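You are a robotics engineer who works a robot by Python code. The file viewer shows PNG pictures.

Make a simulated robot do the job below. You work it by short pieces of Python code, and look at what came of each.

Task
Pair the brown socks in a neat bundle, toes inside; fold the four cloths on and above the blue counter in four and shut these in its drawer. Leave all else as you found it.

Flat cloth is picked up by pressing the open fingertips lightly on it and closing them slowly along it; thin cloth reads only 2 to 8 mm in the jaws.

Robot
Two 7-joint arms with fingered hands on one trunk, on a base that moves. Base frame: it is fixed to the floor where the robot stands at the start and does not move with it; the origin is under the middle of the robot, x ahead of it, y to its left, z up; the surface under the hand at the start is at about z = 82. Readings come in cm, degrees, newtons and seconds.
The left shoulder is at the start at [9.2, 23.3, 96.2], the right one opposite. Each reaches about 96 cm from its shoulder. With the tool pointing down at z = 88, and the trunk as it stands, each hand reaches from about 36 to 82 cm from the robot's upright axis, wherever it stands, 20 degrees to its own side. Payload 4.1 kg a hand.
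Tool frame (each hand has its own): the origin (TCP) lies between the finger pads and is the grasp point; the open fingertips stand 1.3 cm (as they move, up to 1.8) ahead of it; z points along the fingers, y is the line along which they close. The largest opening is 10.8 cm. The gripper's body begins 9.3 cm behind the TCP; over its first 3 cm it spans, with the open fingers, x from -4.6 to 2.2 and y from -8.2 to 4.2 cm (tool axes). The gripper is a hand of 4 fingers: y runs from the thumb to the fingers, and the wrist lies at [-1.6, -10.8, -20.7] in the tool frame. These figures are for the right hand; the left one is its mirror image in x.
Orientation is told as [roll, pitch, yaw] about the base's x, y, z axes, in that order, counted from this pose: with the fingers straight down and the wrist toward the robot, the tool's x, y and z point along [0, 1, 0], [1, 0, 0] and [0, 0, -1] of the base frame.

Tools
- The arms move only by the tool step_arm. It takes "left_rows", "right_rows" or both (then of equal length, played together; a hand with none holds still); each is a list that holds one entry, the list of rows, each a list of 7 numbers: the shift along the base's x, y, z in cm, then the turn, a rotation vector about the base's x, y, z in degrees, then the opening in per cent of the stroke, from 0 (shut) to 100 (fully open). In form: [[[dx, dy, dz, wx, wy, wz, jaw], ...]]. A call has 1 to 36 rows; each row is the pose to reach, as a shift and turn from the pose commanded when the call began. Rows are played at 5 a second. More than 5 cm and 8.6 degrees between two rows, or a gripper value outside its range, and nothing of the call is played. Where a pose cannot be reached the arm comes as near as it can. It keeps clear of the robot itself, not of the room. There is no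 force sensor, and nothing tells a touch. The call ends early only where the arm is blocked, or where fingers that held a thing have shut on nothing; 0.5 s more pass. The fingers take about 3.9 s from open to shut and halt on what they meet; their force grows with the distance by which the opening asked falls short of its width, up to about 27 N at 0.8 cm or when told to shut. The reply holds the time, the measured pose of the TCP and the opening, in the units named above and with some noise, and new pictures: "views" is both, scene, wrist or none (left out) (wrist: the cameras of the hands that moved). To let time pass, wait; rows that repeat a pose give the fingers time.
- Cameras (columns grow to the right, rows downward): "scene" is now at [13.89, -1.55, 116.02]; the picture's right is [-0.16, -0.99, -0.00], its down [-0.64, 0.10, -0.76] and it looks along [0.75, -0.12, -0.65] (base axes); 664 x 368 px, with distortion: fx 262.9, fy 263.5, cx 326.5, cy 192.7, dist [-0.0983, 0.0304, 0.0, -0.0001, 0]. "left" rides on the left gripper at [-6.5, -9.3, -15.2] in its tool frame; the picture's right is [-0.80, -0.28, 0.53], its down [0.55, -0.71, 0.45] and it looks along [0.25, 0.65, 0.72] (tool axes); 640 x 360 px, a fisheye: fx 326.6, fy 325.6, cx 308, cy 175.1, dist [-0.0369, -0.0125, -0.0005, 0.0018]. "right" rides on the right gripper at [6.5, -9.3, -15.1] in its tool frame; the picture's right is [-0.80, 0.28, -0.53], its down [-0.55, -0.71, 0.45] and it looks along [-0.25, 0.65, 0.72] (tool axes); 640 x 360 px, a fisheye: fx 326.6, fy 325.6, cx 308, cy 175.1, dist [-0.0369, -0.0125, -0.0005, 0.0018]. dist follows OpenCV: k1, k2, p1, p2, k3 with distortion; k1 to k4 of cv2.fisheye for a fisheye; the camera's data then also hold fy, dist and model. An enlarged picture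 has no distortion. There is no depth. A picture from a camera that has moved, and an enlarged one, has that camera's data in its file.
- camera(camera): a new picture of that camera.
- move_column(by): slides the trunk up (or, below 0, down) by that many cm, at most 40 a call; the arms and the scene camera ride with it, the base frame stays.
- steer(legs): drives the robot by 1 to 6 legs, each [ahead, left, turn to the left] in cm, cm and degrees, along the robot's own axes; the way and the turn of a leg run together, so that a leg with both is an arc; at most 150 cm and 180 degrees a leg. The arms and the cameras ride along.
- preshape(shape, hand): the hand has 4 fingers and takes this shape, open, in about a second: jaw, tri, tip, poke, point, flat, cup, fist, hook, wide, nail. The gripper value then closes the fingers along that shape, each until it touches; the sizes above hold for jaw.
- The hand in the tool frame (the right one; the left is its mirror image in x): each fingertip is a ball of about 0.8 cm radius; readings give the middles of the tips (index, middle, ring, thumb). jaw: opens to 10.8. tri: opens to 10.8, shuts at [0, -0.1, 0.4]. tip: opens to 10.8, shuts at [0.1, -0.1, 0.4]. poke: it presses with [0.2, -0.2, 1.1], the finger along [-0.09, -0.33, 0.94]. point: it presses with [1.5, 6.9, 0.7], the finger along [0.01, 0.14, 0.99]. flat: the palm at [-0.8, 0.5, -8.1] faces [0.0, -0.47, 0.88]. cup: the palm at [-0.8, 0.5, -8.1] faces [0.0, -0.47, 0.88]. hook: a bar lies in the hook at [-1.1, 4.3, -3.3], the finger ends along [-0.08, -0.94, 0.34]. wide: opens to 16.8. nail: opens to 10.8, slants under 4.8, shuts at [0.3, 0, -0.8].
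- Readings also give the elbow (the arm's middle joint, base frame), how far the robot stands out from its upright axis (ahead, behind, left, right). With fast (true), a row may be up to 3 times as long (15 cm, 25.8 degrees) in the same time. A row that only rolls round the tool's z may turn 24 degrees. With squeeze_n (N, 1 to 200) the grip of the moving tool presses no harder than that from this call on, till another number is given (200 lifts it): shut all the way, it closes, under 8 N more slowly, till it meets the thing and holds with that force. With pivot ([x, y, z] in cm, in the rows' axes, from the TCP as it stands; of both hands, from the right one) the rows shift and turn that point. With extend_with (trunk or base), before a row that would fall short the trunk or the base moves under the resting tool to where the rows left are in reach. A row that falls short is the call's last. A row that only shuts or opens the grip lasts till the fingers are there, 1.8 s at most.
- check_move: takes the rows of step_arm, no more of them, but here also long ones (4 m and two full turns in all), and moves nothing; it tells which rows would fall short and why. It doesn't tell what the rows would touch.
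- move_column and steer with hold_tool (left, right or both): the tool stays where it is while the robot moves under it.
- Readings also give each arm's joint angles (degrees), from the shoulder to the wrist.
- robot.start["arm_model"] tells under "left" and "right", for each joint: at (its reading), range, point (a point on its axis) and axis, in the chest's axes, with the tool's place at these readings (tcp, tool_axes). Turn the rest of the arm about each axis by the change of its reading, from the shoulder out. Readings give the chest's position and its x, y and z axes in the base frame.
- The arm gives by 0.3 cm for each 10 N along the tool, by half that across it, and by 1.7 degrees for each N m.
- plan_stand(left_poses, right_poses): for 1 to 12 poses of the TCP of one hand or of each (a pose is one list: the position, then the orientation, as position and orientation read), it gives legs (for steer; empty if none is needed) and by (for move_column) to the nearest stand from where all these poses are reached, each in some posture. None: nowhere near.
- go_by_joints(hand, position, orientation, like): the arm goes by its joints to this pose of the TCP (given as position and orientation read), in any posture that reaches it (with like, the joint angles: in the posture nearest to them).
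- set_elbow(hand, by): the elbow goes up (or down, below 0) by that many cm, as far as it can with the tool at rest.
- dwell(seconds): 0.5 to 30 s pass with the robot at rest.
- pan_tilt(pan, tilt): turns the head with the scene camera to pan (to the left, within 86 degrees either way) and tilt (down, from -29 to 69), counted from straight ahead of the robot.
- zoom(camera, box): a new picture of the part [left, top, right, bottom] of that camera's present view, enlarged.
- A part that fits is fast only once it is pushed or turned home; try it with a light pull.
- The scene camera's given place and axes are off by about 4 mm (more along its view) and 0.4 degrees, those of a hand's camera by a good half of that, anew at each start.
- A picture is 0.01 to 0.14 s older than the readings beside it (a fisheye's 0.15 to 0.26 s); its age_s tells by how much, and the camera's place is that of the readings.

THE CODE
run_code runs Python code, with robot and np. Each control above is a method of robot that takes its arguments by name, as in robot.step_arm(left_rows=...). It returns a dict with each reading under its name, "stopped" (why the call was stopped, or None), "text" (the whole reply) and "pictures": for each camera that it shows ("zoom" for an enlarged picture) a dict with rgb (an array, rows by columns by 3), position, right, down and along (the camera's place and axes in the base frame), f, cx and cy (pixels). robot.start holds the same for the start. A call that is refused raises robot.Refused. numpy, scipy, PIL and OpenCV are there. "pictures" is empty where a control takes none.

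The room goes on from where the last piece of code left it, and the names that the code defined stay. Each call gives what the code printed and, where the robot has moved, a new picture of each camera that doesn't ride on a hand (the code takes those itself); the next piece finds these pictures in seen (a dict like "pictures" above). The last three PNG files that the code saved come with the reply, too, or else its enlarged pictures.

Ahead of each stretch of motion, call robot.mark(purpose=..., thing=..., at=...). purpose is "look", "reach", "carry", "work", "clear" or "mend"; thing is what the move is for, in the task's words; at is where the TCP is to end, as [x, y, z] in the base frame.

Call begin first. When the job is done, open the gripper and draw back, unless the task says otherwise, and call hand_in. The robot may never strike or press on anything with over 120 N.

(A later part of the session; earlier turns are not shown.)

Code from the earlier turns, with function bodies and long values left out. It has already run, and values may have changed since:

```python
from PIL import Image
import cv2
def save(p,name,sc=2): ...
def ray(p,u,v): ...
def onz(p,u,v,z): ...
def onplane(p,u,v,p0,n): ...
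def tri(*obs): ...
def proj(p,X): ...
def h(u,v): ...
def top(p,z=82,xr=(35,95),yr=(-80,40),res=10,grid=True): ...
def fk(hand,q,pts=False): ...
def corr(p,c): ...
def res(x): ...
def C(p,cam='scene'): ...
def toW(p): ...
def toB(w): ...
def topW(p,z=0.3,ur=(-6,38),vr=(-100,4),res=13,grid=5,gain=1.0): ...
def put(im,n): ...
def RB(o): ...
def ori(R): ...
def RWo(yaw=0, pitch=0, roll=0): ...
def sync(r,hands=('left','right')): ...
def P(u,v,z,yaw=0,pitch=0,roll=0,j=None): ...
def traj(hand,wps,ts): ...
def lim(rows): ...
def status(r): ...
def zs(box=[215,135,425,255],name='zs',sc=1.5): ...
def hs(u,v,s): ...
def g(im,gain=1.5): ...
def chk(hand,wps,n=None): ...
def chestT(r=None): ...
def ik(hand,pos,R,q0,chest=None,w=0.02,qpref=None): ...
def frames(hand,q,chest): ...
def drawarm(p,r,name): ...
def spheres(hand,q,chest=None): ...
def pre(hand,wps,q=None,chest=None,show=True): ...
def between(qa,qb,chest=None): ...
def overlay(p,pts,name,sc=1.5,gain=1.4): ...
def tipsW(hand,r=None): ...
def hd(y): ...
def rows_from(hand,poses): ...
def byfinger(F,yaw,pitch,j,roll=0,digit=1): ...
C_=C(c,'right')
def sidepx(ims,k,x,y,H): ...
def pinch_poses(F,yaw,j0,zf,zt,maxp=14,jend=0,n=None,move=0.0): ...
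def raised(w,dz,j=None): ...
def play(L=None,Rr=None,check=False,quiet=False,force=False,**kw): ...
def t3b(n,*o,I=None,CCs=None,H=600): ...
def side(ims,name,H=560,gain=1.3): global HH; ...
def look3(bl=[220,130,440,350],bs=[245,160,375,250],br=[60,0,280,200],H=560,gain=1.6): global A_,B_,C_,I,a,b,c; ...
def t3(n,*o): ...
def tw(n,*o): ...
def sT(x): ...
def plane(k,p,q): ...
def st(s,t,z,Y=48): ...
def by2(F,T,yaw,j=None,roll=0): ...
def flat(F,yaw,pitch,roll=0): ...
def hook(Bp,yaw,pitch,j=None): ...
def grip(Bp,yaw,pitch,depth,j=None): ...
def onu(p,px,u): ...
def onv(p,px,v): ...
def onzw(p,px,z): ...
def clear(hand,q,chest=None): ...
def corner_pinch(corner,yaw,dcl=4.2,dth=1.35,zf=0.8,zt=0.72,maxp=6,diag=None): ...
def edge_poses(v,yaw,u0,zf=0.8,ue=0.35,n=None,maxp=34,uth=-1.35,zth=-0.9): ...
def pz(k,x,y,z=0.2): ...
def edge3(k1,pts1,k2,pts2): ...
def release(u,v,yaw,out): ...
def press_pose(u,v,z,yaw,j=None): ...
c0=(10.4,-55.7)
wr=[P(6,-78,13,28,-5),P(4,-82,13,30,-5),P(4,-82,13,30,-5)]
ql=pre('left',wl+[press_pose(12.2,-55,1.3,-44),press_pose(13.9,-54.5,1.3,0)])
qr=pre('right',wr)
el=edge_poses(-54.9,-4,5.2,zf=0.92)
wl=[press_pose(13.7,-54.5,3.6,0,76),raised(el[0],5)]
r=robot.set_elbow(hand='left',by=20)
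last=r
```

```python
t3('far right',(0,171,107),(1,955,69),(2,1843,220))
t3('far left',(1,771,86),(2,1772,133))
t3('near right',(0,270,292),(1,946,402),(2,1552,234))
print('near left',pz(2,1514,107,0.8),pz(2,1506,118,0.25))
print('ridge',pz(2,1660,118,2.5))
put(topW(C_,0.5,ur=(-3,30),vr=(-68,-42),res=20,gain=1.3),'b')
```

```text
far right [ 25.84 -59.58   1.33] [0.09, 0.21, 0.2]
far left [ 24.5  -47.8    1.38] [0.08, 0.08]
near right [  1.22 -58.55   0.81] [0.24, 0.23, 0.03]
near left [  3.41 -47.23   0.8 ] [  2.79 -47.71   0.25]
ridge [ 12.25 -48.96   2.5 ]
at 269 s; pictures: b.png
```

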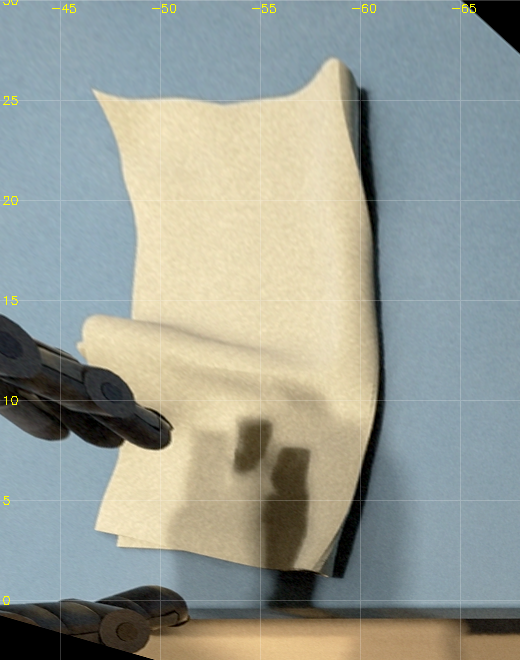

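```python
el=edge_poses(-53.8,-8,5.4,zf=0.92,ue=0.45)
robot.mark(purpose='work',thing='the cream cloth',at=el[-1][0].tolist())
L=np.vstack([traj('left',[raised(el[0],2.2),el[0]],[3,6]),rows_from('left',el[1:])])
r=play(L,None);print(r['left_fingertips'])
look3(bl=[220,100,460,340],bs=[260,160,400,260],br=[60,20,300,220],gain=1.3)
```

```text
left W [ -0.67 -53.8    0.83] rpy [  0.1  -34.2   -8.21] w 0.19 err [ 0.   -0.16  0.19] elbowW [-11.   -18.15  19.4 ] q [52.7, 35.5, -110.7, 124.3, -31.0, -99.7, 113.7]
   tipsW [[-0.12, -55.18, 0.86], [0.44, -52.9, 0.98], [0.02, -51.21, 0.92], [-0.95, -53.87, 0.51]]
right W [  3.99 -82.16  12.98] rpy [ 0.   -4.9  29.79] w 4.67 err [-0.01 -0.16 -0.02] elbowW [ -27.12 -116.95   33.8 ] q [36.4, 78.8, -51.0, 139.4, 42.9, -53.0, 49.4]
   tipsW [[6.26, -79.77, 12.84], [7.22, -81.51, 12.83], [8.13, -83.02, 13.23], [1.34, -84.07, 12.44]]
t 274.3 stopped None chest [-48.55 -57.6   38.21]
[[-1.29, 0.63, 0.39], [1.05, 0.89, 0.42], [2.66, 0.31, 0.11], [-0.11, -0.4, 0.11]]
at 275 s; pictures: scene, a.png
```

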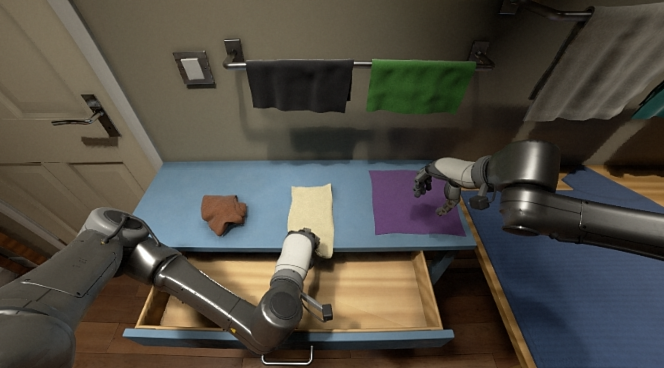

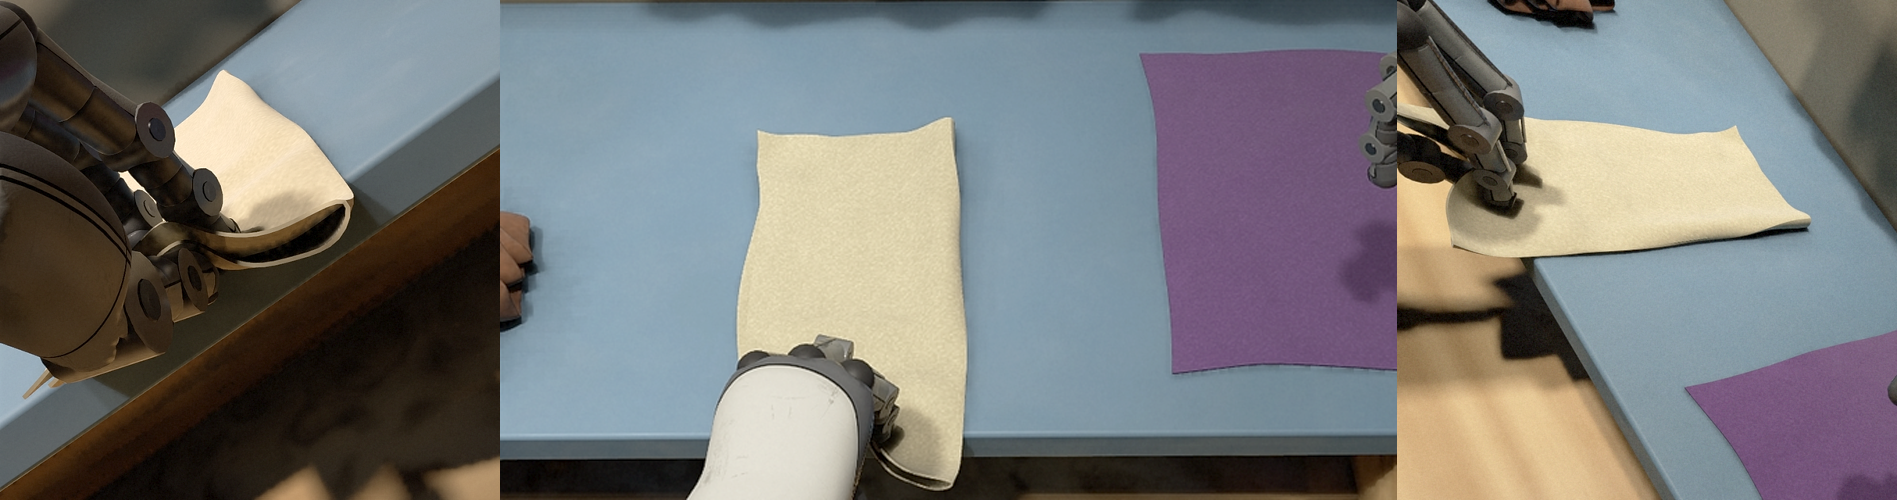

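```python
robot.mark(purpose='work',thing='the cream cloth',at=toB([14,-53.8,2.8]).tolist())
wl=[P(-1.0,-53.8,4.5,-6,-26),P(0,-53.8,8.6,-4,-14),P(4.5,-53.8,10.6,-2,3)]
pre('left',wl+[P(14,-53.8,2.8,-2,28)])
r=play(traj('left',wl,[4,8,13]),None);print(r['left_fingertips'])
look3(bl=[220,100,480,340],bs=[260,160,400,260],br=[60,0,300,200],gain=1.3)
```

```text
l [  57   36 -106  133  -16 -103  111] 0.0 {}
l [  65   39  -96  139    8 -102  111] 0.0 {}
l [ 74  43 -86 132  40 -89 105] 0.0 {}
l [ 76  34 -84  94  72 -73  76] 0.0 {'hang': (1.9, 'wrist')}
left W [  4.5  -53.99  10.6 ] rpy [ 0.    2.9  -1.81] w 0.0 err [-0.   -0.19  0.  ] elbowW [ -6.3  -17.83  29.6 ] q [66.0, 40.9, -77.1, 131.8, 37.2, -95.9, 99.6]
   tipsW [[5.23, -55.1, 9.95], [5.18, -52.94, 10.1], [4.67, -51.36, 10.54], [4.36, -54.23, 10.46]]
right W [  4.02 -82.17  12.98] rpy [ 0.   -4.9  29.79] w 4.67 err [ 0.02 -0.17 -0.02] elbowW [ -27.12 -116.95   33.8 ] q [36.4, 78.9, -50.9, 139.5, 42.9, -53.0, 49.5]
   tipsW [[6.29, -79.79, 12.84], [7.25, -81.52, 12.83], [8.16, -83.04, 13.23], [1.37, -84.08, 12.44]]
t 278.1 stopped None chest [-48.44 -57.62  38.19]
[[-1.09, 0.8, 0.61], [1.07, 0.67, 0.47], [2.63, 0.09, 0.06], [-0.25, -0.12, 0.15]]
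at 278 s; pictures: scene, a.png
```

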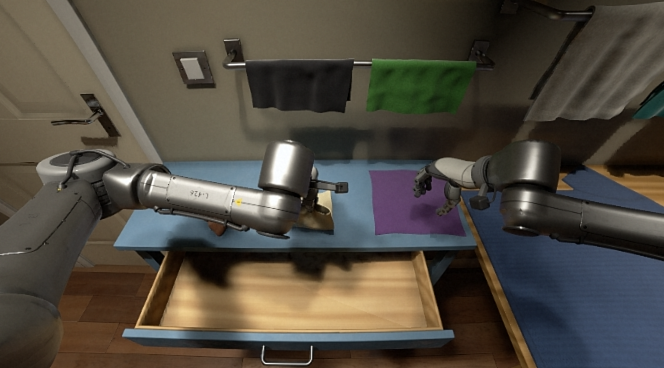

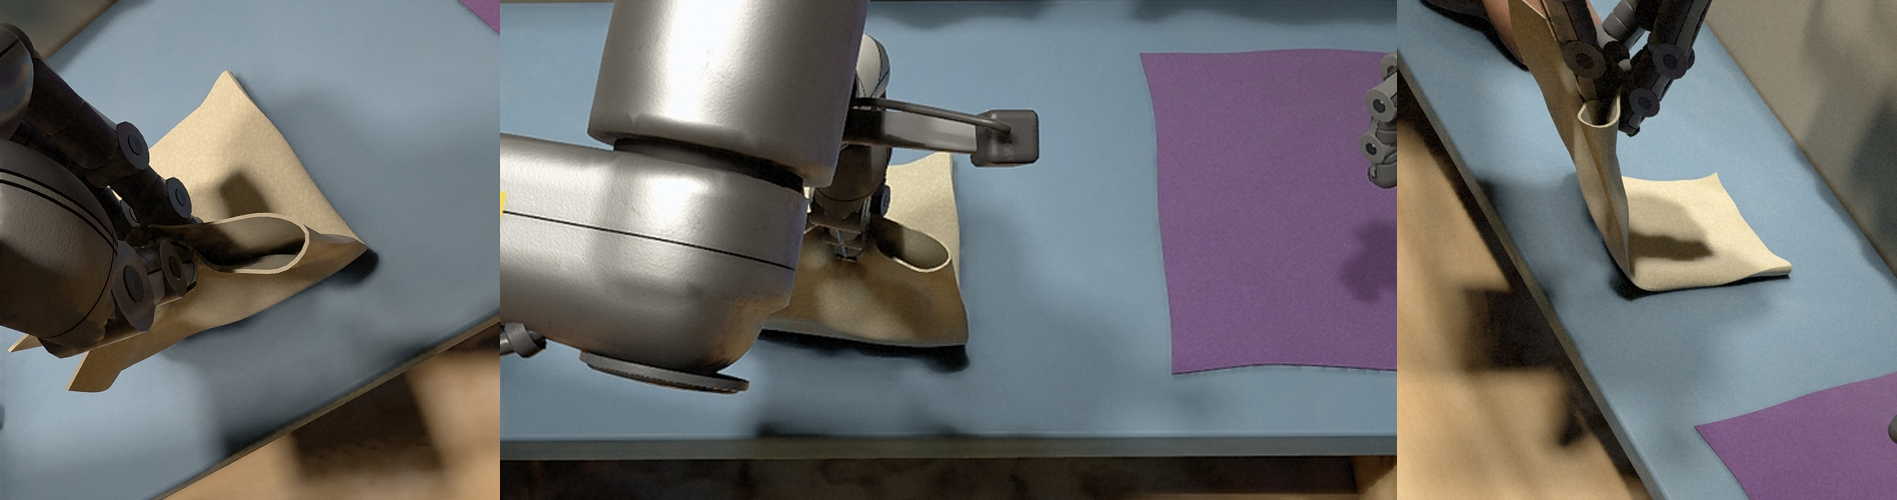

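```python
fr=t3('far right',(0,228,71),(1,948,152),(2,1790,267))
print('far left',pz(2,1716,173,1.3))
t3('kink right',(0,368,250),(1,968,343),(2,1636,288))
t3('held loop',(0,308,240),(1,950,258),(2,1597,129))
print('held left',pz(0,10,350,12.5),pz(0,70,390,12.0))
```

```text
far right [ 18.68 -59.1    1.27] [0.13, 0.14, 0.09]
far left [ 17.62 -47.15   1.3 ]
kink right [  4.61 -59.86   1.23] [0.23, 0.2, 0.1]
held loop [  2.1  -58.76  11.72] [0.13, 0.15, 0.06]
held left [  4.   -48.07  12.5 ] [  1.83 -49.77  12.  ]
at 278 s; pictures: none, as the robot has not moved
```

```python
ul,vl=14.9,-53.8
wl=[P(9.4,vl,9.0,0,12),P(ul-1.7,vl,5.8,2,21),P(ul,vl,2.7,3,27)]
pre('left',wl)
r=play(traj('left',wl,[4,8,12]),None,quiet=True)
look3(bl=[220,100,480,340],bs=[260,160,400,260],br=[60,0,300,200],gain=1.3);put(np.array(Image.open('a.png')),'b')
robot.mark(purpose='clear',thing='the cream cloth',at=toB([5,-53,9]).tolist())
def release1(u,v,yaw,z=2.0):
    F=np.array([u+0.4,v,z]);d=np.r_[hd(yaw),0]
    return [byfinger(F+d*0.8,yaw,25,12),byfinger(F+d*3.2+[0,0,0.4],yaw,19,32),byfinger(F+d*3.8+[0,0,3.5],yaw,8,42)]
wl=release1(ul,vl,3)+[P(6,vl,9.5,-2,-12,j=56)]
pre('left',wl)
r=play(traj('left',wl,[4,9,13,20]),None)
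look3(bl=[220,100,480,340],bs=[260,160,400,260],br=[60,0,300,200],gain=1.3)
```

```text
l [ 69  40 -75 118  50 -88  92] 0.0 {}
l [ 70  36 -75 103  60 -83  84] 0.0 {'hang': (5.6, 'wrist')}
l [ 70  33 -75  92  66 -81  78] 0.0 {'hang': (1.5, 'wrist')}
l [ 67  32 -73  94  62 -83  78] 0.0 {'hang': (2.3, 'wrist')}
l [ 67  33 -73  96  55 -82  80] 0.0 {'hang': (3.5, 'wrist')}
l [ 65  35 -73 105  43 -84  87] 0.0 {}
l [ 58  38 -80 131  12 -98  97] 0.0 {}
left W [  6.02 -53.95   9.5 ] rpy [  0.1  -12.1   -1.81] w 5.93 err [ 0.02 -0.15  0.  ] elbowW [ -7.22 -17.9   26.9 ] q [62.5, 39.7, -85.2, 131.7, 14.3, -97.4, 102.5]
   tipsW [[9.72, -54.97, 9.89], [9.68, -53.08, 9.85], [9.9, -51.38, 10.29], [2.37, -53.38, 8.45]]
right W [  4.02 -82.17  12.98] rpy [ 0.   -4.9  29.79] w 4.67 err [ 0.02 -0.17 -0.02] elbowW [ -27.12 -116.95   33.8 ] q [36.4, 78.9, -50.9, 139.5, 42.9, -53.0, 49.5]
   tipsW [[6.29, -79.79, 12.84], [7.25, -81.52, 12.83], [8.16, -83.04, 13.23], [1.37, -84.08, 12.44]]
t 285.9 stopped None chest [-48.46 -57.62  38.2 ]
at 286 s; pictures: scene, b.png, a.png
```

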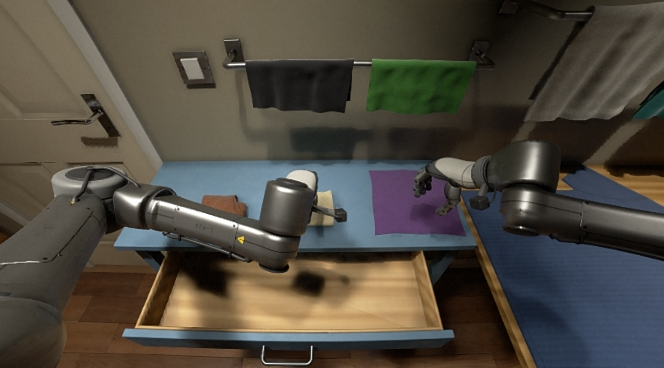

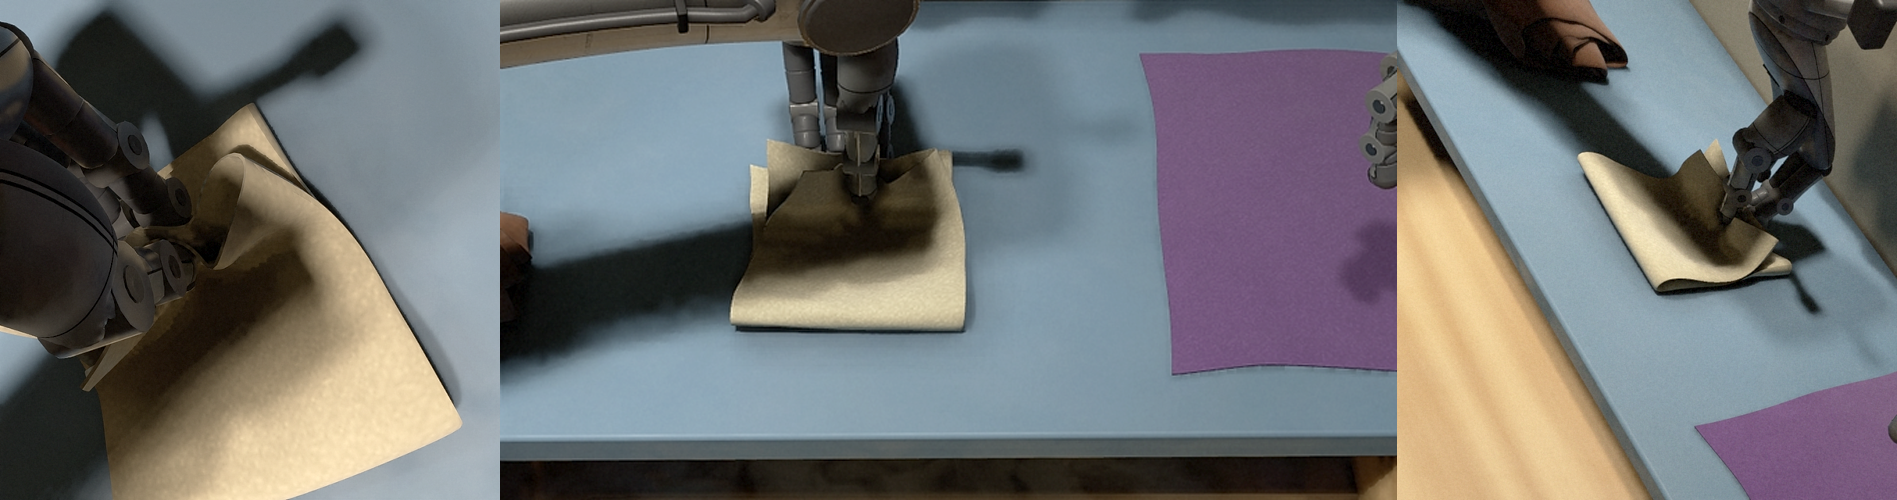

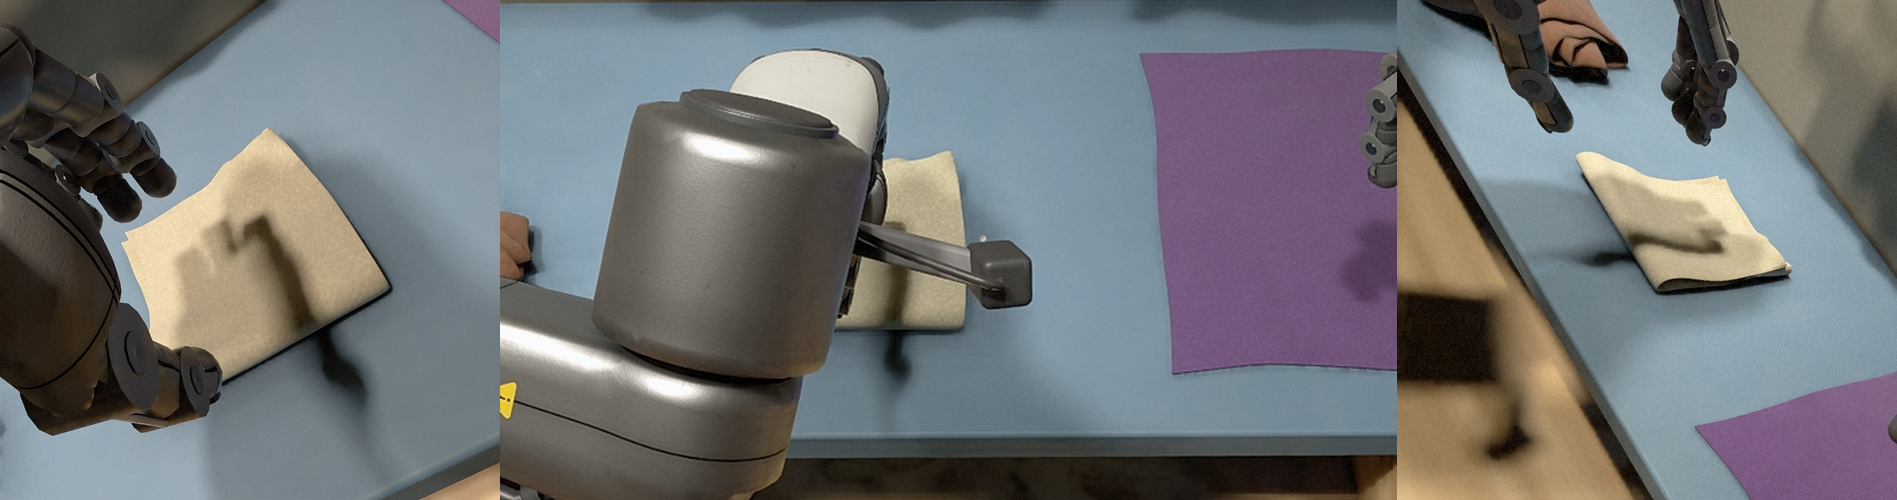

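```python
s=robot.camera(camera='scene')['pictures']['scene']
put(cv2.resize(s['rgb'],None,fx=2.5,fy=2.5,interpolation=cv2.INTER_CUBIC),'s')
l=robot.camera(camera='left')['pictures']['left'];r_=robot.camera(camera='right')['pictures']['right']
put(np.hstack([cv2.resize(l['rgb'],None,fx=1.5,fy=1.5),cv2.resize(r_['rgb'],None,fx=1.5,fy=1.5)]),'h')
print(last['text'])
```

```text
time: 285.9
left_position: [52.77, -20.13, 91.5]
left_orientation: [0.1, -12.1, 6.6]
left_gripper_width: 5.93
left_shape: jaw
left_fingertips: [[-0.9, 3.73, 0.4], [0.98, 3.62, 0.42], [2.69, 3.88, 0.03], [0.45, -3.81, 0.26]]
left_joint angles: [62.5, 39.7, -85.2, 131.7, 14.3, -97.4, 102.5]
left_elbow: [34.4, 13.6, 108.9]
right_position: [54.92, -48.34, 94.98]
right_orientation: [0.0, -4.9, 38.2]
right_gripper_width: 4.67
right_shape: jaw
right_fingertips: [[0.94, 3.13, 0.41], [-1.04, 3.1, 0.42], [-2.81, 3.17, 0.02], [-0.34, -3.29, 0.26]]
right_joint angles: [36.4, 78.9, -50.9, 139.5, 42.9, -53.0, 49.5]
right_elbow: [29.2, -87.3, 115.8]
left joints allow a turn about the tool's z of: [110.0, -60.0]
trunk travel left (down, up): [-70.9, 23.1]
robot x, y, heading: [-1.22, -31.6, 8.2]
stands out: [61.0, 29.0, 47.0, 66.0]
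chest position: [-0.59, -31.73, 120.2]
chest axes: [[0.9897, 0.1432, -0.0036], [-0.1432, 0.9897, 0.0011], [0.0037, -0.0006, 1.0]]
head pan, tilt: [0.0, 47.0]
at 286 s; pictures: s.png, h.png
```

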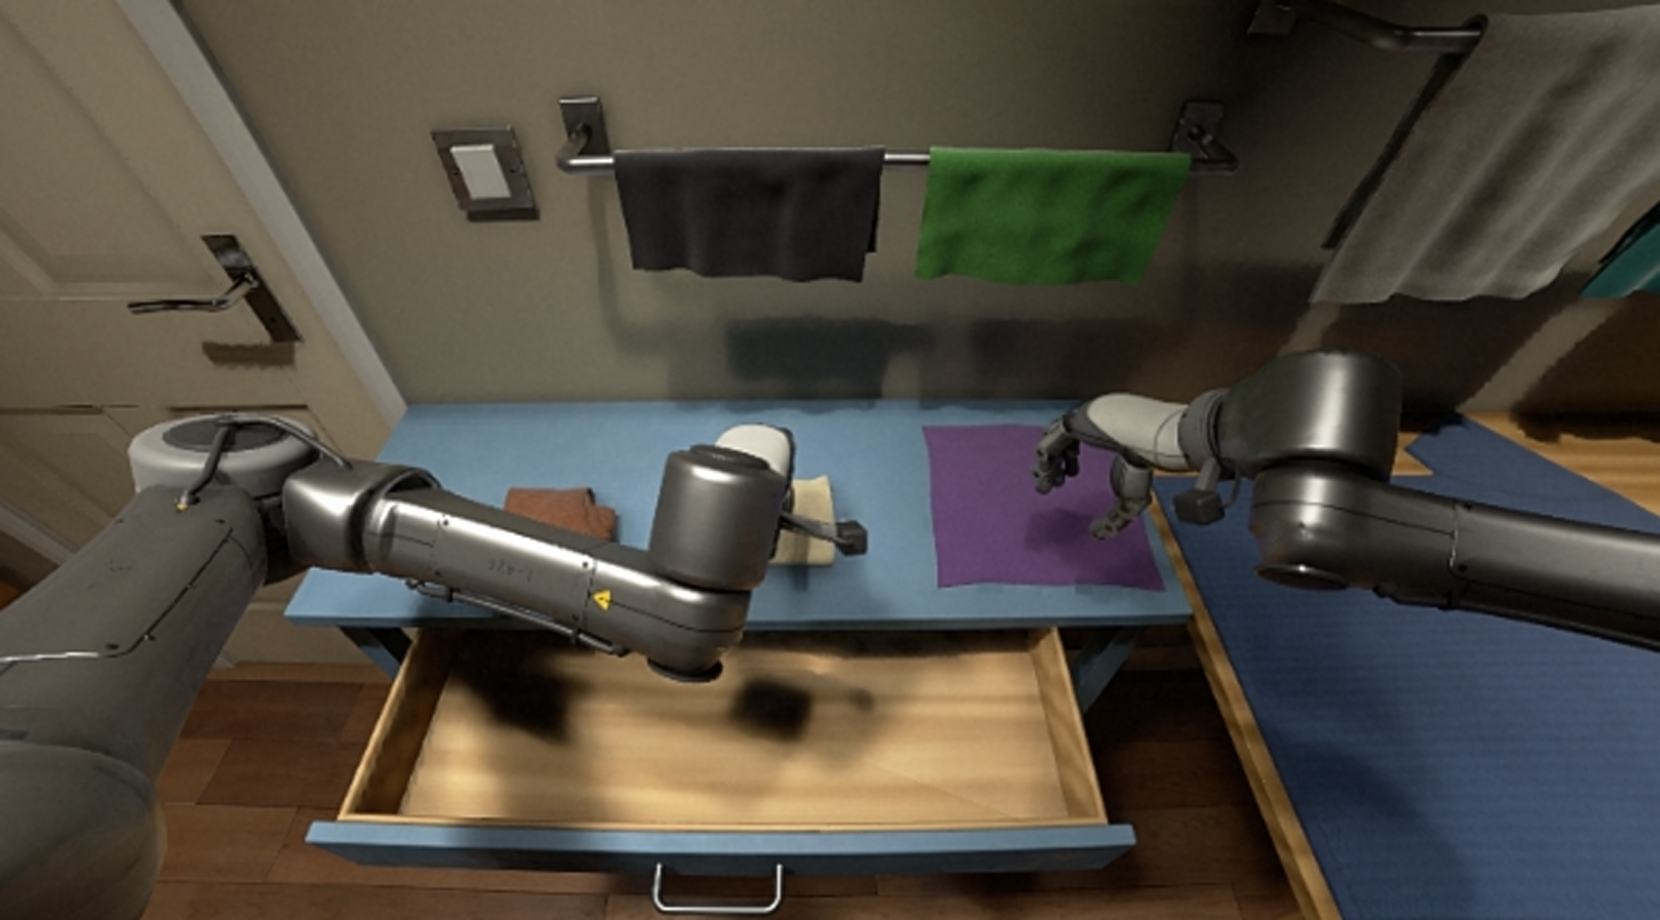

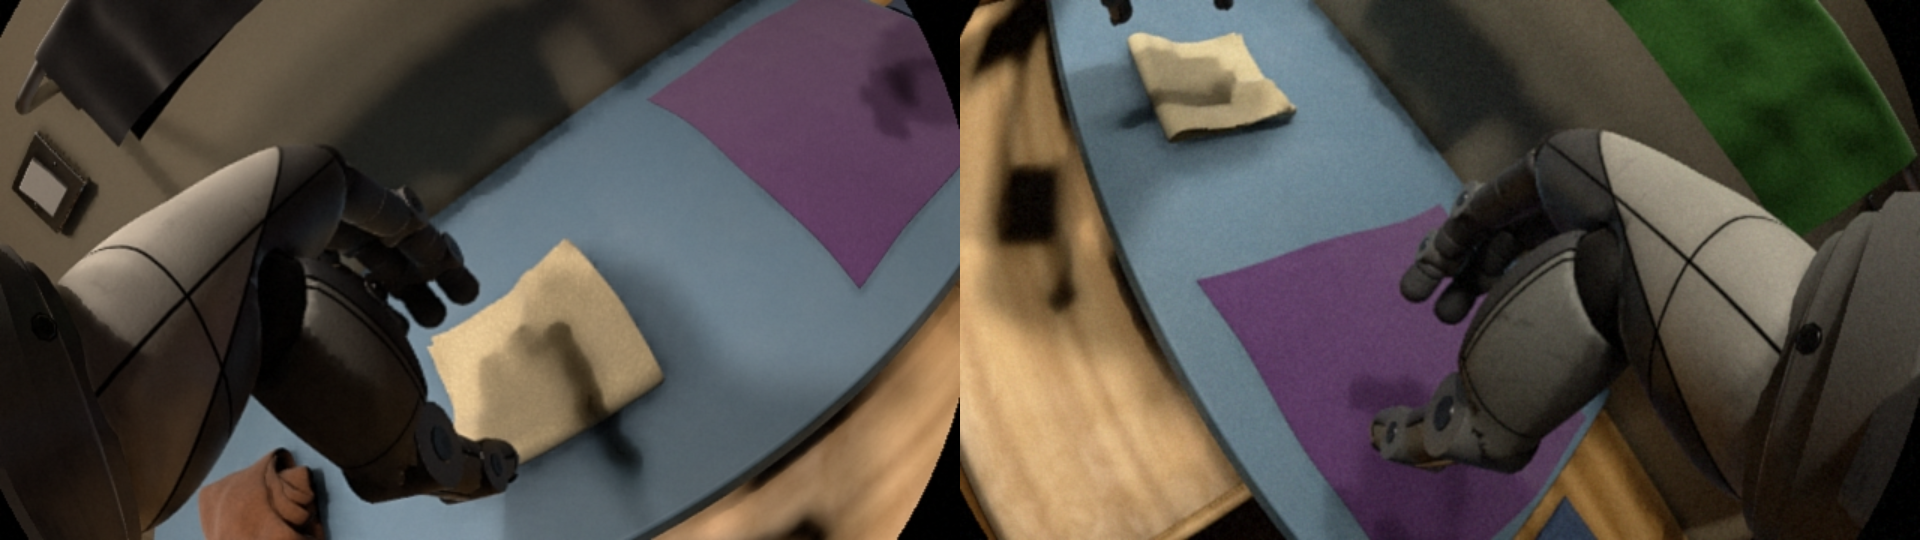

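```python
E=edge_poses(-53.2,0,9.0,zf=1.1,ue=0.6)
print(len(E),E[0][2],toW(E[0][0]),toW(E[-1][0]))
Q=pre('left',[raised(E[0],4),E[0],E[-1],P(-2,-53,6,0,-28),P(-3,-45,12,0,-22),P(-4,-24,5,0,-25),P(-4,-24,0,0,-25),P(-8,-24,-5.5,0,-22),P(-11.5,-24,-9,0,-18)])
for q in Q: print(toW(np.array(frames('left',q,chestT())[0][3])))
put(topW(C(robot.zoom(camera='right',box=[80,0,260,120])['pictures']['zoom'],'right'),z=0.6,ur=(-3,24),vr=(-66,-40),res=25,gain=1.3),'t')
```

```text
24 82.97124859675147 [  3.75 -53.2    0.44] [ -0.6  -53.2    0.77]
l [ 58  38 -90 130   8 -97 106] 0.0 {}
l [ 55  37 -93 125   4 -94 107] 0.0 {'top': (2.5, 'thumb')}
l [  46   32 -103  122  -31 -105  109] 0.0 {'top': (4.8, 'thumb'), 'dfront': (3.7, 'wrist')}
l [  49   33  -99  134  -21 -111  104] 0.0 {}
l [  1   1 -39 144 -32 -93  23] 0.0 {}
l [-20  18  -3 144   5 -61  14] 0.0 {'socks': (4.4, 'tcp')}
l [-23  16  -5 137   3 -51  12] 0.0 {'socks': (4.4, 'tcp')}
l [-30  14  -6 133   3 -44  10] 0.0 {'dfront': (3.6, 'palm'), 'dL': (5.4, 'tcp')}
l [-34  14  -7 132   4 -42   8] 0.0 {'dfront': (0.1, 'palm'), 'dL': (4.6, 'knuckle'), 'dfloor': (3.0, 'thumb')}
[ -8.67 -17.8   23.6 ]
[ -9.65 -17.92  21.66]
[-13.51 -19.17  15.35]
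[-11.74 -19.23  17.48]
[-38.5  -35.14  -0.03]
[-52.23 -22.44   2.91]
[-54.52 -23.86   3.21]
[-59.11 -25.42   4.7 ]
[-61.77 -26.22   5.94]
at 286 s; pictures: t.png
```

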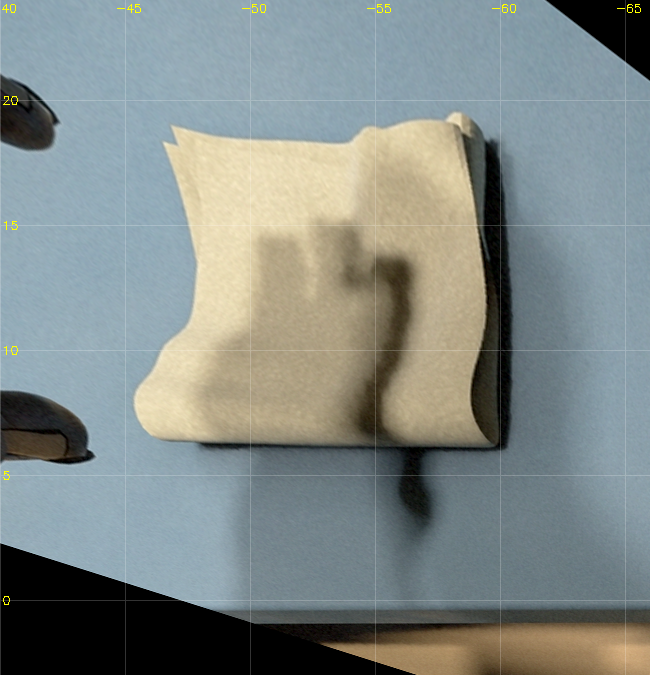

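```python
E=edge_poses(-53.2,0,9.0,zf=1.1,ue=0.6)
robot.mark(purpose='reach',thing='folded cream cloth',at=list(E[0][0]))
r=play(L=traj('left',[raised(E[0],3.2)],[8]))
print(tipsW('left'))
if tipsW('left')[3,0]<-1.05:
    r=play(L=np.vstack([traj('left',[E[0]],[4]),rows_from('left',E[1:14])]))
    print(tipsW('left'))
look3(bl=[220,130,440,350],bs=[245,180,375,270],br=[60,0,280,160])
```

```text
left W [  3.74 -53.35   3.58] rpy [  0.3  -11.3   -0.21] w 9.12 err [-0.   -0.15 -0.06] elbowW [ -9.04 -17.93  23.  ] q [56.9, 37.9, -90.3, 129.2, 6.9, -97.2, 105.4]
   tipsW [[8.85, -54.17, 4.19], [8.85, -52.53, 4.21], [8.97, -50.63, 4.52], [-1.3, -52.72, 2.18]]
right W [  4.02 -82.18  12.98] rpy [ 0.   -4.9  29.79] w 4.67 err [ 0.02 -0.18 -0.02] elbowW [ -27.12 -116.95   33.8 ] q [36.4, 79.0, -50.9, 139.5, 43.0, -53.0, 49.5]
   tipsW [[6.29, -79.8, 12.84], [7.25, -81.53, 12.83], [8.16, -83.05, 13.23], [1.36, -84.09, 12.44]]
t 287.9 stopped None chest [-48.47 -57.62  38.15]
[[  8.85 -54.17   4.19]
 [  8.85 -52.53   4.21]
 [  8.97 -50.63   4.52]
 [ -1.3  -52.72   2.18]]
left W [  0.77 -53.39   0.44] rpy [  0.2  -24.5   -0.21] w 3.5 err [-0.02 -0.19  0.03] elbowW [-11.21 -18.92  18.4 ] q [51.2, 34.2, -101.2, 125.7, -16.3, -102.6, 110.4]
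   tipsW [[2.92, -54.18, 1.04], [3.37, -52.32, 1.18], [2.91, -50.69, 1.39], [-0.97, -53.29, -0.56]]
right W [  4.01 -82.17  12.99] rpy [ 0.   -4.9  29.79] w 4.67 err [ 0.01 -0.17 -0.01] elbowW [ -27.12 -116.95   33.8 ] q [36.5, 79.0, -50.9, 139.5, 43.1, -53.0, 49.5]
   tipsW [[6.28, -79.79, 12.85], [7.24, -81.52, 12.84], [8.15, -83.04, 13.24], [1.36, -84.08, 12.45]]
t 291.7 stopped None chest [-48.5  -57.61  38.12]
[[  2.92 -54.18   1.04]
 [  3.37 -52.32   1.18]
 [  2.91 -50.69   1.39]
 [ -0.97 -53.29  -0.56]]
at 292 s; pictures: scene, a.png
```

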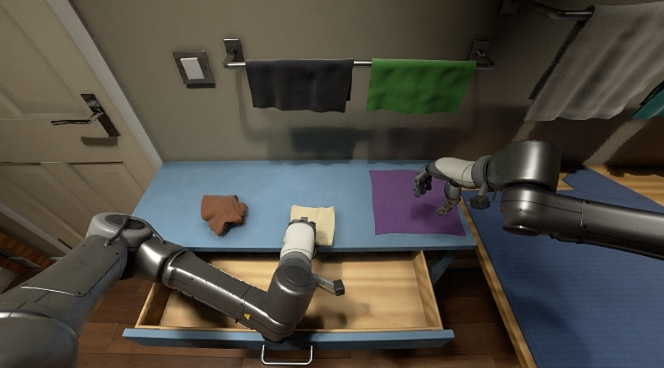

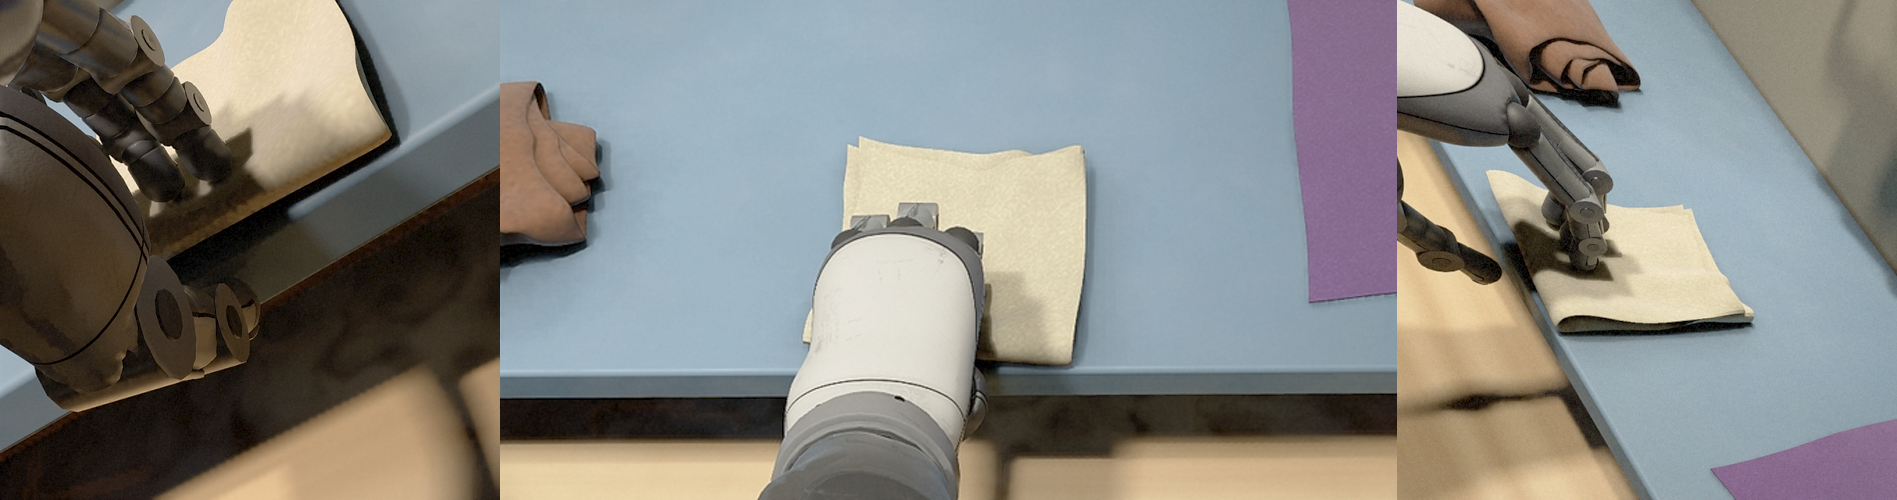

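```python
r=play(L=rows_from('left',E[14:]))
look3(bl=[220,130,440,350],bs=[245,180,375,270],br=[60,0,280,160])
```

```text
left W [ -0.53 -53.41   0.94] rpy [  0.2  -34.    -0.21] w 0.38 err [ 0.07 -0.21  0.17] elbowW [-13.69 -19.26  15.2 ] q [45.7, 32.3, -102.5, 122.8, -31.3, -105.5, 107.8]
   tipsW [[0.55, -54.45, 1.19], [0.57, -52.43, 1.24], [-0.11, -50.74, 1.16], [-0.77, -53.63, 0.68]]
right W [  4.   -82.18  12.98] rpy [ 0.   -4.9  29.79] w 4.67 err [ 0.   -0.18 -0.02] elbowW [ -27.12 -116.95   33.7 ] q [36.5, 78.9, -50.9, 139.4, 43.0, -53.0, 49.4]
   tipsW [[6.27, -79.79, 12.84], [7.23, -81.53, 12.83], [8.14, -83.05, 13.23], [1.34, -84.09, 12.44]]
t 294.6 stopped None chest [-48.54 -57.63  38.14]
at 295 s; pictures: scene, a.png
```

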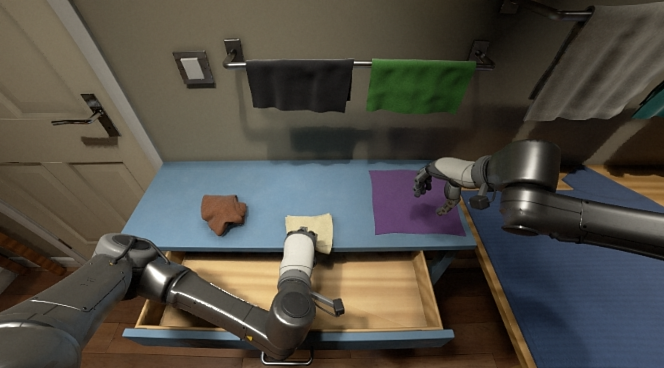

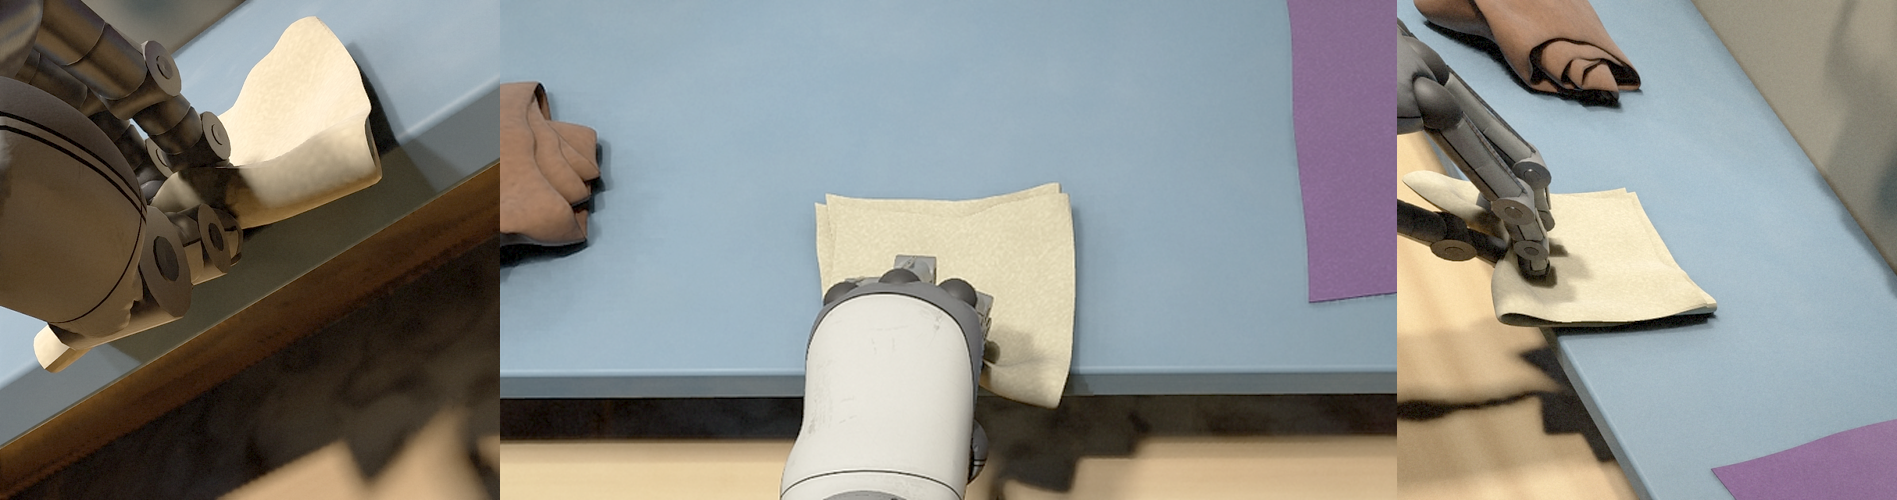

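```python
W1=[P(-0.6,-53.2,5,0,-32),P(-1.2,-54,10,-8,-30),P(-6,-61,10,-50,-30),P(-9.3,-71,4,-90,-30)]
W2=[P(-9.3,-74,0,-90,-30),P(-9.3,-73,-5,-90,-28),P(-9.3,-70.5,-9,-90,-24),P(-9.3,-66,-9,-90,-20)]
Q=pre('left',W1+W2)
for q in Q: print(toW(np.array(frames('left',q,chestT())[0][3])),between(q,last['right_joint angles']))
L=traj('left',W1,[4,8,15,23]);play(L=L,check=True)
```

```text
l [  48   33  -99  129  -26 -109  105] 0.0 {}
l [  52   37  -96  138  -21 -105   98] 0.0 {}
l [ 53  48 -95 138 -22 -56  85] 0.0 {}
l [ 59  37 -97 115 -13  -8  70] 0.0 {}
l [ 56  31 -97 107 -16  -7  70] 0.0 {}
l [ 52  30 -97 101 -18  -4  69] 0.0 {'top': (5.1, 'knuckle'), 'dfront': (4.9, 'cam')}
l [  51   31 -100   99  -19   -3   68] 0.0 {'top': (4.0, 'flange'), 'dfront': (2.5, 'cam'), 'dfloor': (2.4, 'thumb')}
l [  54   36 -104  104  -17   -4   68] 0.0 {'top': (4.4, 'palm'), 'dfront': (3.2, 'cam'), 'dfloor': (2.8, 'thumb')}
[-12.26 -19.15  16.93] (22.9, 'cam', 'cam')
[-11.03 -17.56  19.83] (22.0, 'cam', 'cam')
[-12.55 -11.68  23.91] (19.0, 'knuckle', 'cam')
[ -8.22 -18.47  23.96] (12.7, 'knuckle', 'thumb')
[ -8.83 -21.59  20.3 ] (11.8, 'knuckle', 'tcp')
[-10.45 -21.65  17.79] (14.8, 'knuckle', 'tcp')
[-10.93 -20.99  17.51] (18.5, 'knuckle', 'tcp')
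[-10.19 -18.22  20.58] (20.9, 'knuckle', 'tcp')
[(1.89, 7.05)] ['every row is in reach']
at 295 s; pictures: scene
```

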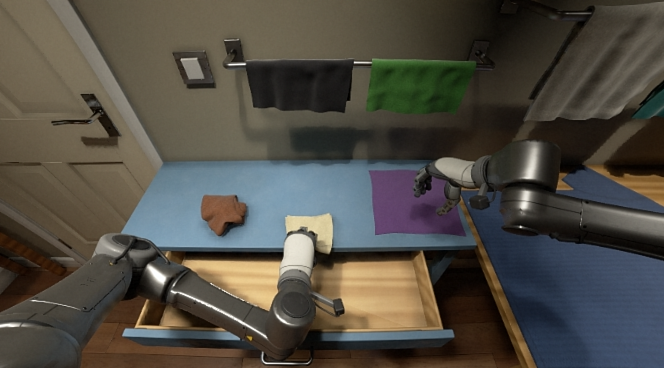

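```python
W1=[P(-0.6,-53.2,5,0,-32),P(-1.2,-54,10,-8,-30),P(-6,-61,10,-50,-30),P(-8.8,-70,4,-88,-30)]
robot.mark(purpose='carry',thing='folded cream cloth into the drawer',at=list(toB([-8.8,-70,-9])))
r=play(L=traj('left',W1,[4,8,15,23]))
look3(bl=[180,100,480,360],bs=[330,200,460,320],br=[0,0,300,300])
```

```text
left W [ -8.82 -70.14   3.95] rpy [  0.3  -29.7  -88.31] w 0.0 err [-0.02 -0.14 -0.05] elbowW [ -8.87 -17.45  23.8 ] q [58.4, 38.9, -96.6, 116.7, -12.8, -10.2, 69.2]
   tipsW [[-9.77, -71.46, 3.92], [-7.83, -71.16, 4.01], [-6.11, -70.2, 4.13], [-9.06, -70.03, 3.8]]
right W [  4.02 -82.17  12.98] rpy [ 0.   -4.9  29.79] w 4.67 err [ 0.02 -0.17 -0.02] elbowW [ -27.12 -116.95   33.8 ] q [36.4, 78.9, -50.9, 139.5, 42.9, -53.0, 49.5]
   tipsW [[6.29, -79.79, 12.84], [7.25, -81.52, 12.83], [8.16, -83.04, 13.23], [1.37, -84.08, 12.44]]
t 300.2 stopped None chest [-48.47 -57.62  38.17]
at 302 s; pictures: scene, a.png
```

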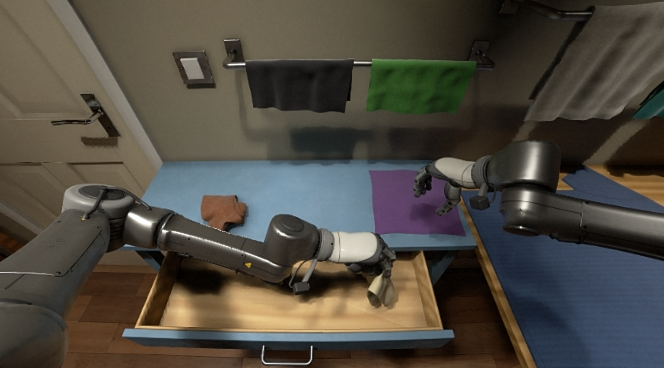

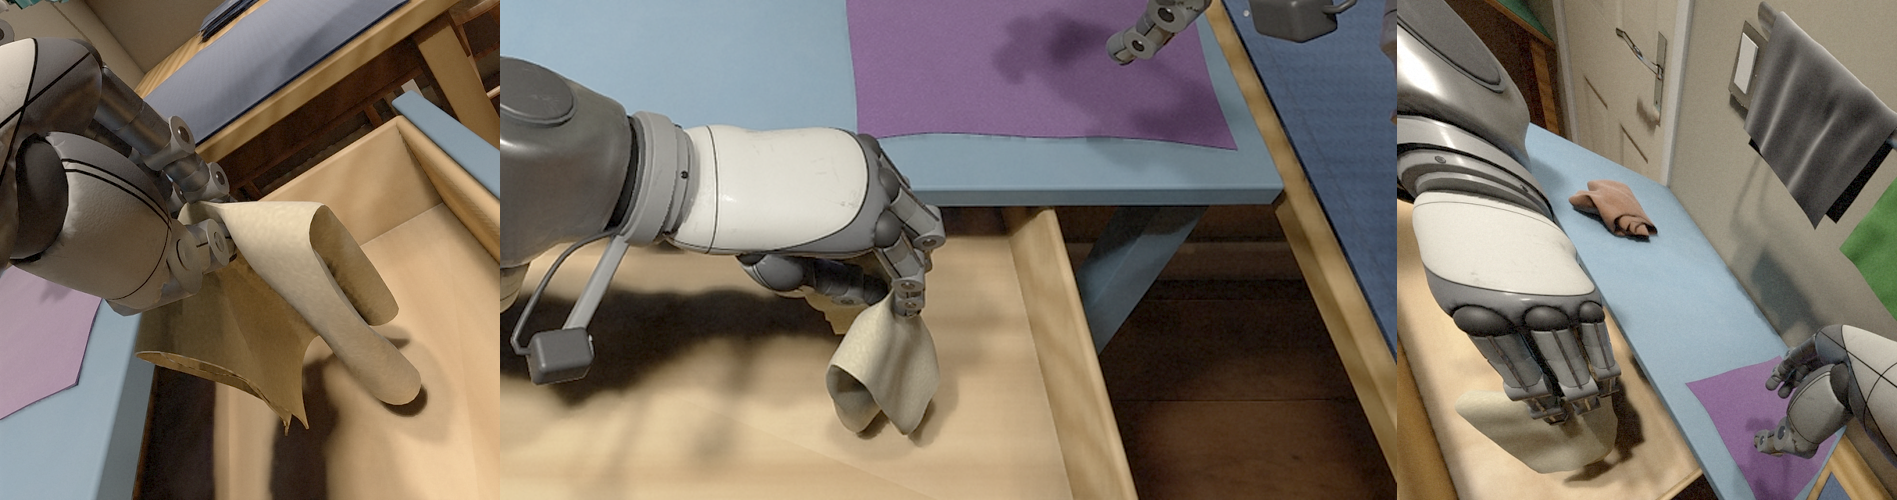

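```python
t3('inner near',(0,408,402),(1,860,437));t3('outer near',(0,392,323),(1,907,435));t3('spine near',(0,318,207),(1,832,368))
look3(bl=[240,180,460,360],bs=[355,255,415,315],br=[0,180,180,320],H=640)
```

```text
inner near [-11.16 -70.53 -11.09] [0.49, 0.49]
outer near [-12.39 -72.8   -7.99] [0.21, 0.21]
spine near [-13.77 -66.49   5.03] [0.12, 0.12]
at 302 s; pictures: a.png
```

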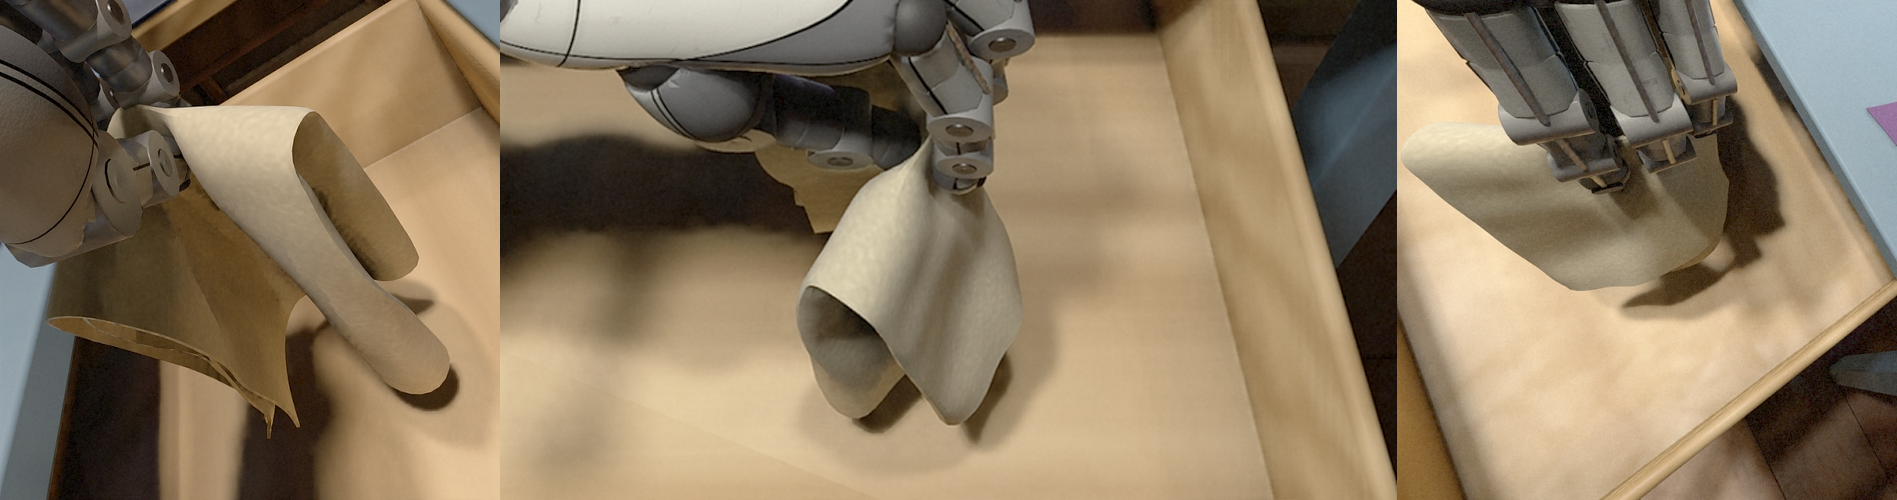

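```python
W2=[P(-8.8,-78.3,3.2,-88,-32),P(-8.8,-76.5,0.5,-88,-32),P(-8.8,-71.5,-4.0,-88,-30)]
L=traj('left',W2,[6,10,16])
r=play(L=L)
look3(bl=[220,160,460,360],bs=[355,245,435,325],br=[0,180,220,360],H=640)
```

```text
left W [ -8.76 -71.67  -4.02] rpy [  0.2  -30.1  -88.21] w 0.0 err [ 0.04 -0.17 -0.02] elbowW [-12.19 -19.38  16.9 ] q [48.2, 32.9, -94.1, 105.0, -14.8, -4.8, 62.4]
   tipsW [[-9.71, -72.98, -4.04], [-7.78, -72.68, -3.95], [-6.06, -71.73, -3.85], [-9.0, -71.56, -4.17]]
right W [  4.01 -82.17  12.98] rpy [ 0.   -4.9  29.79] w 4.67 err [ 0.01 -0.17 -0.02] elbowW [ -27.12 -116.95   33.8 ] q [36.4, 78.9, -50.9, 139.5, 43.0, -53.0, 49.5]
   tipsW [[6.28, -79.79, 12.84], [7.24, -81.52, 12.83], [8.15, -83.04, 13.23], [1.36, -84.08, 12.44]]
t 305.5 stopped None chest [-48.49 -57.62  38.18]
at 305 s; pictures: scene, a.png
```

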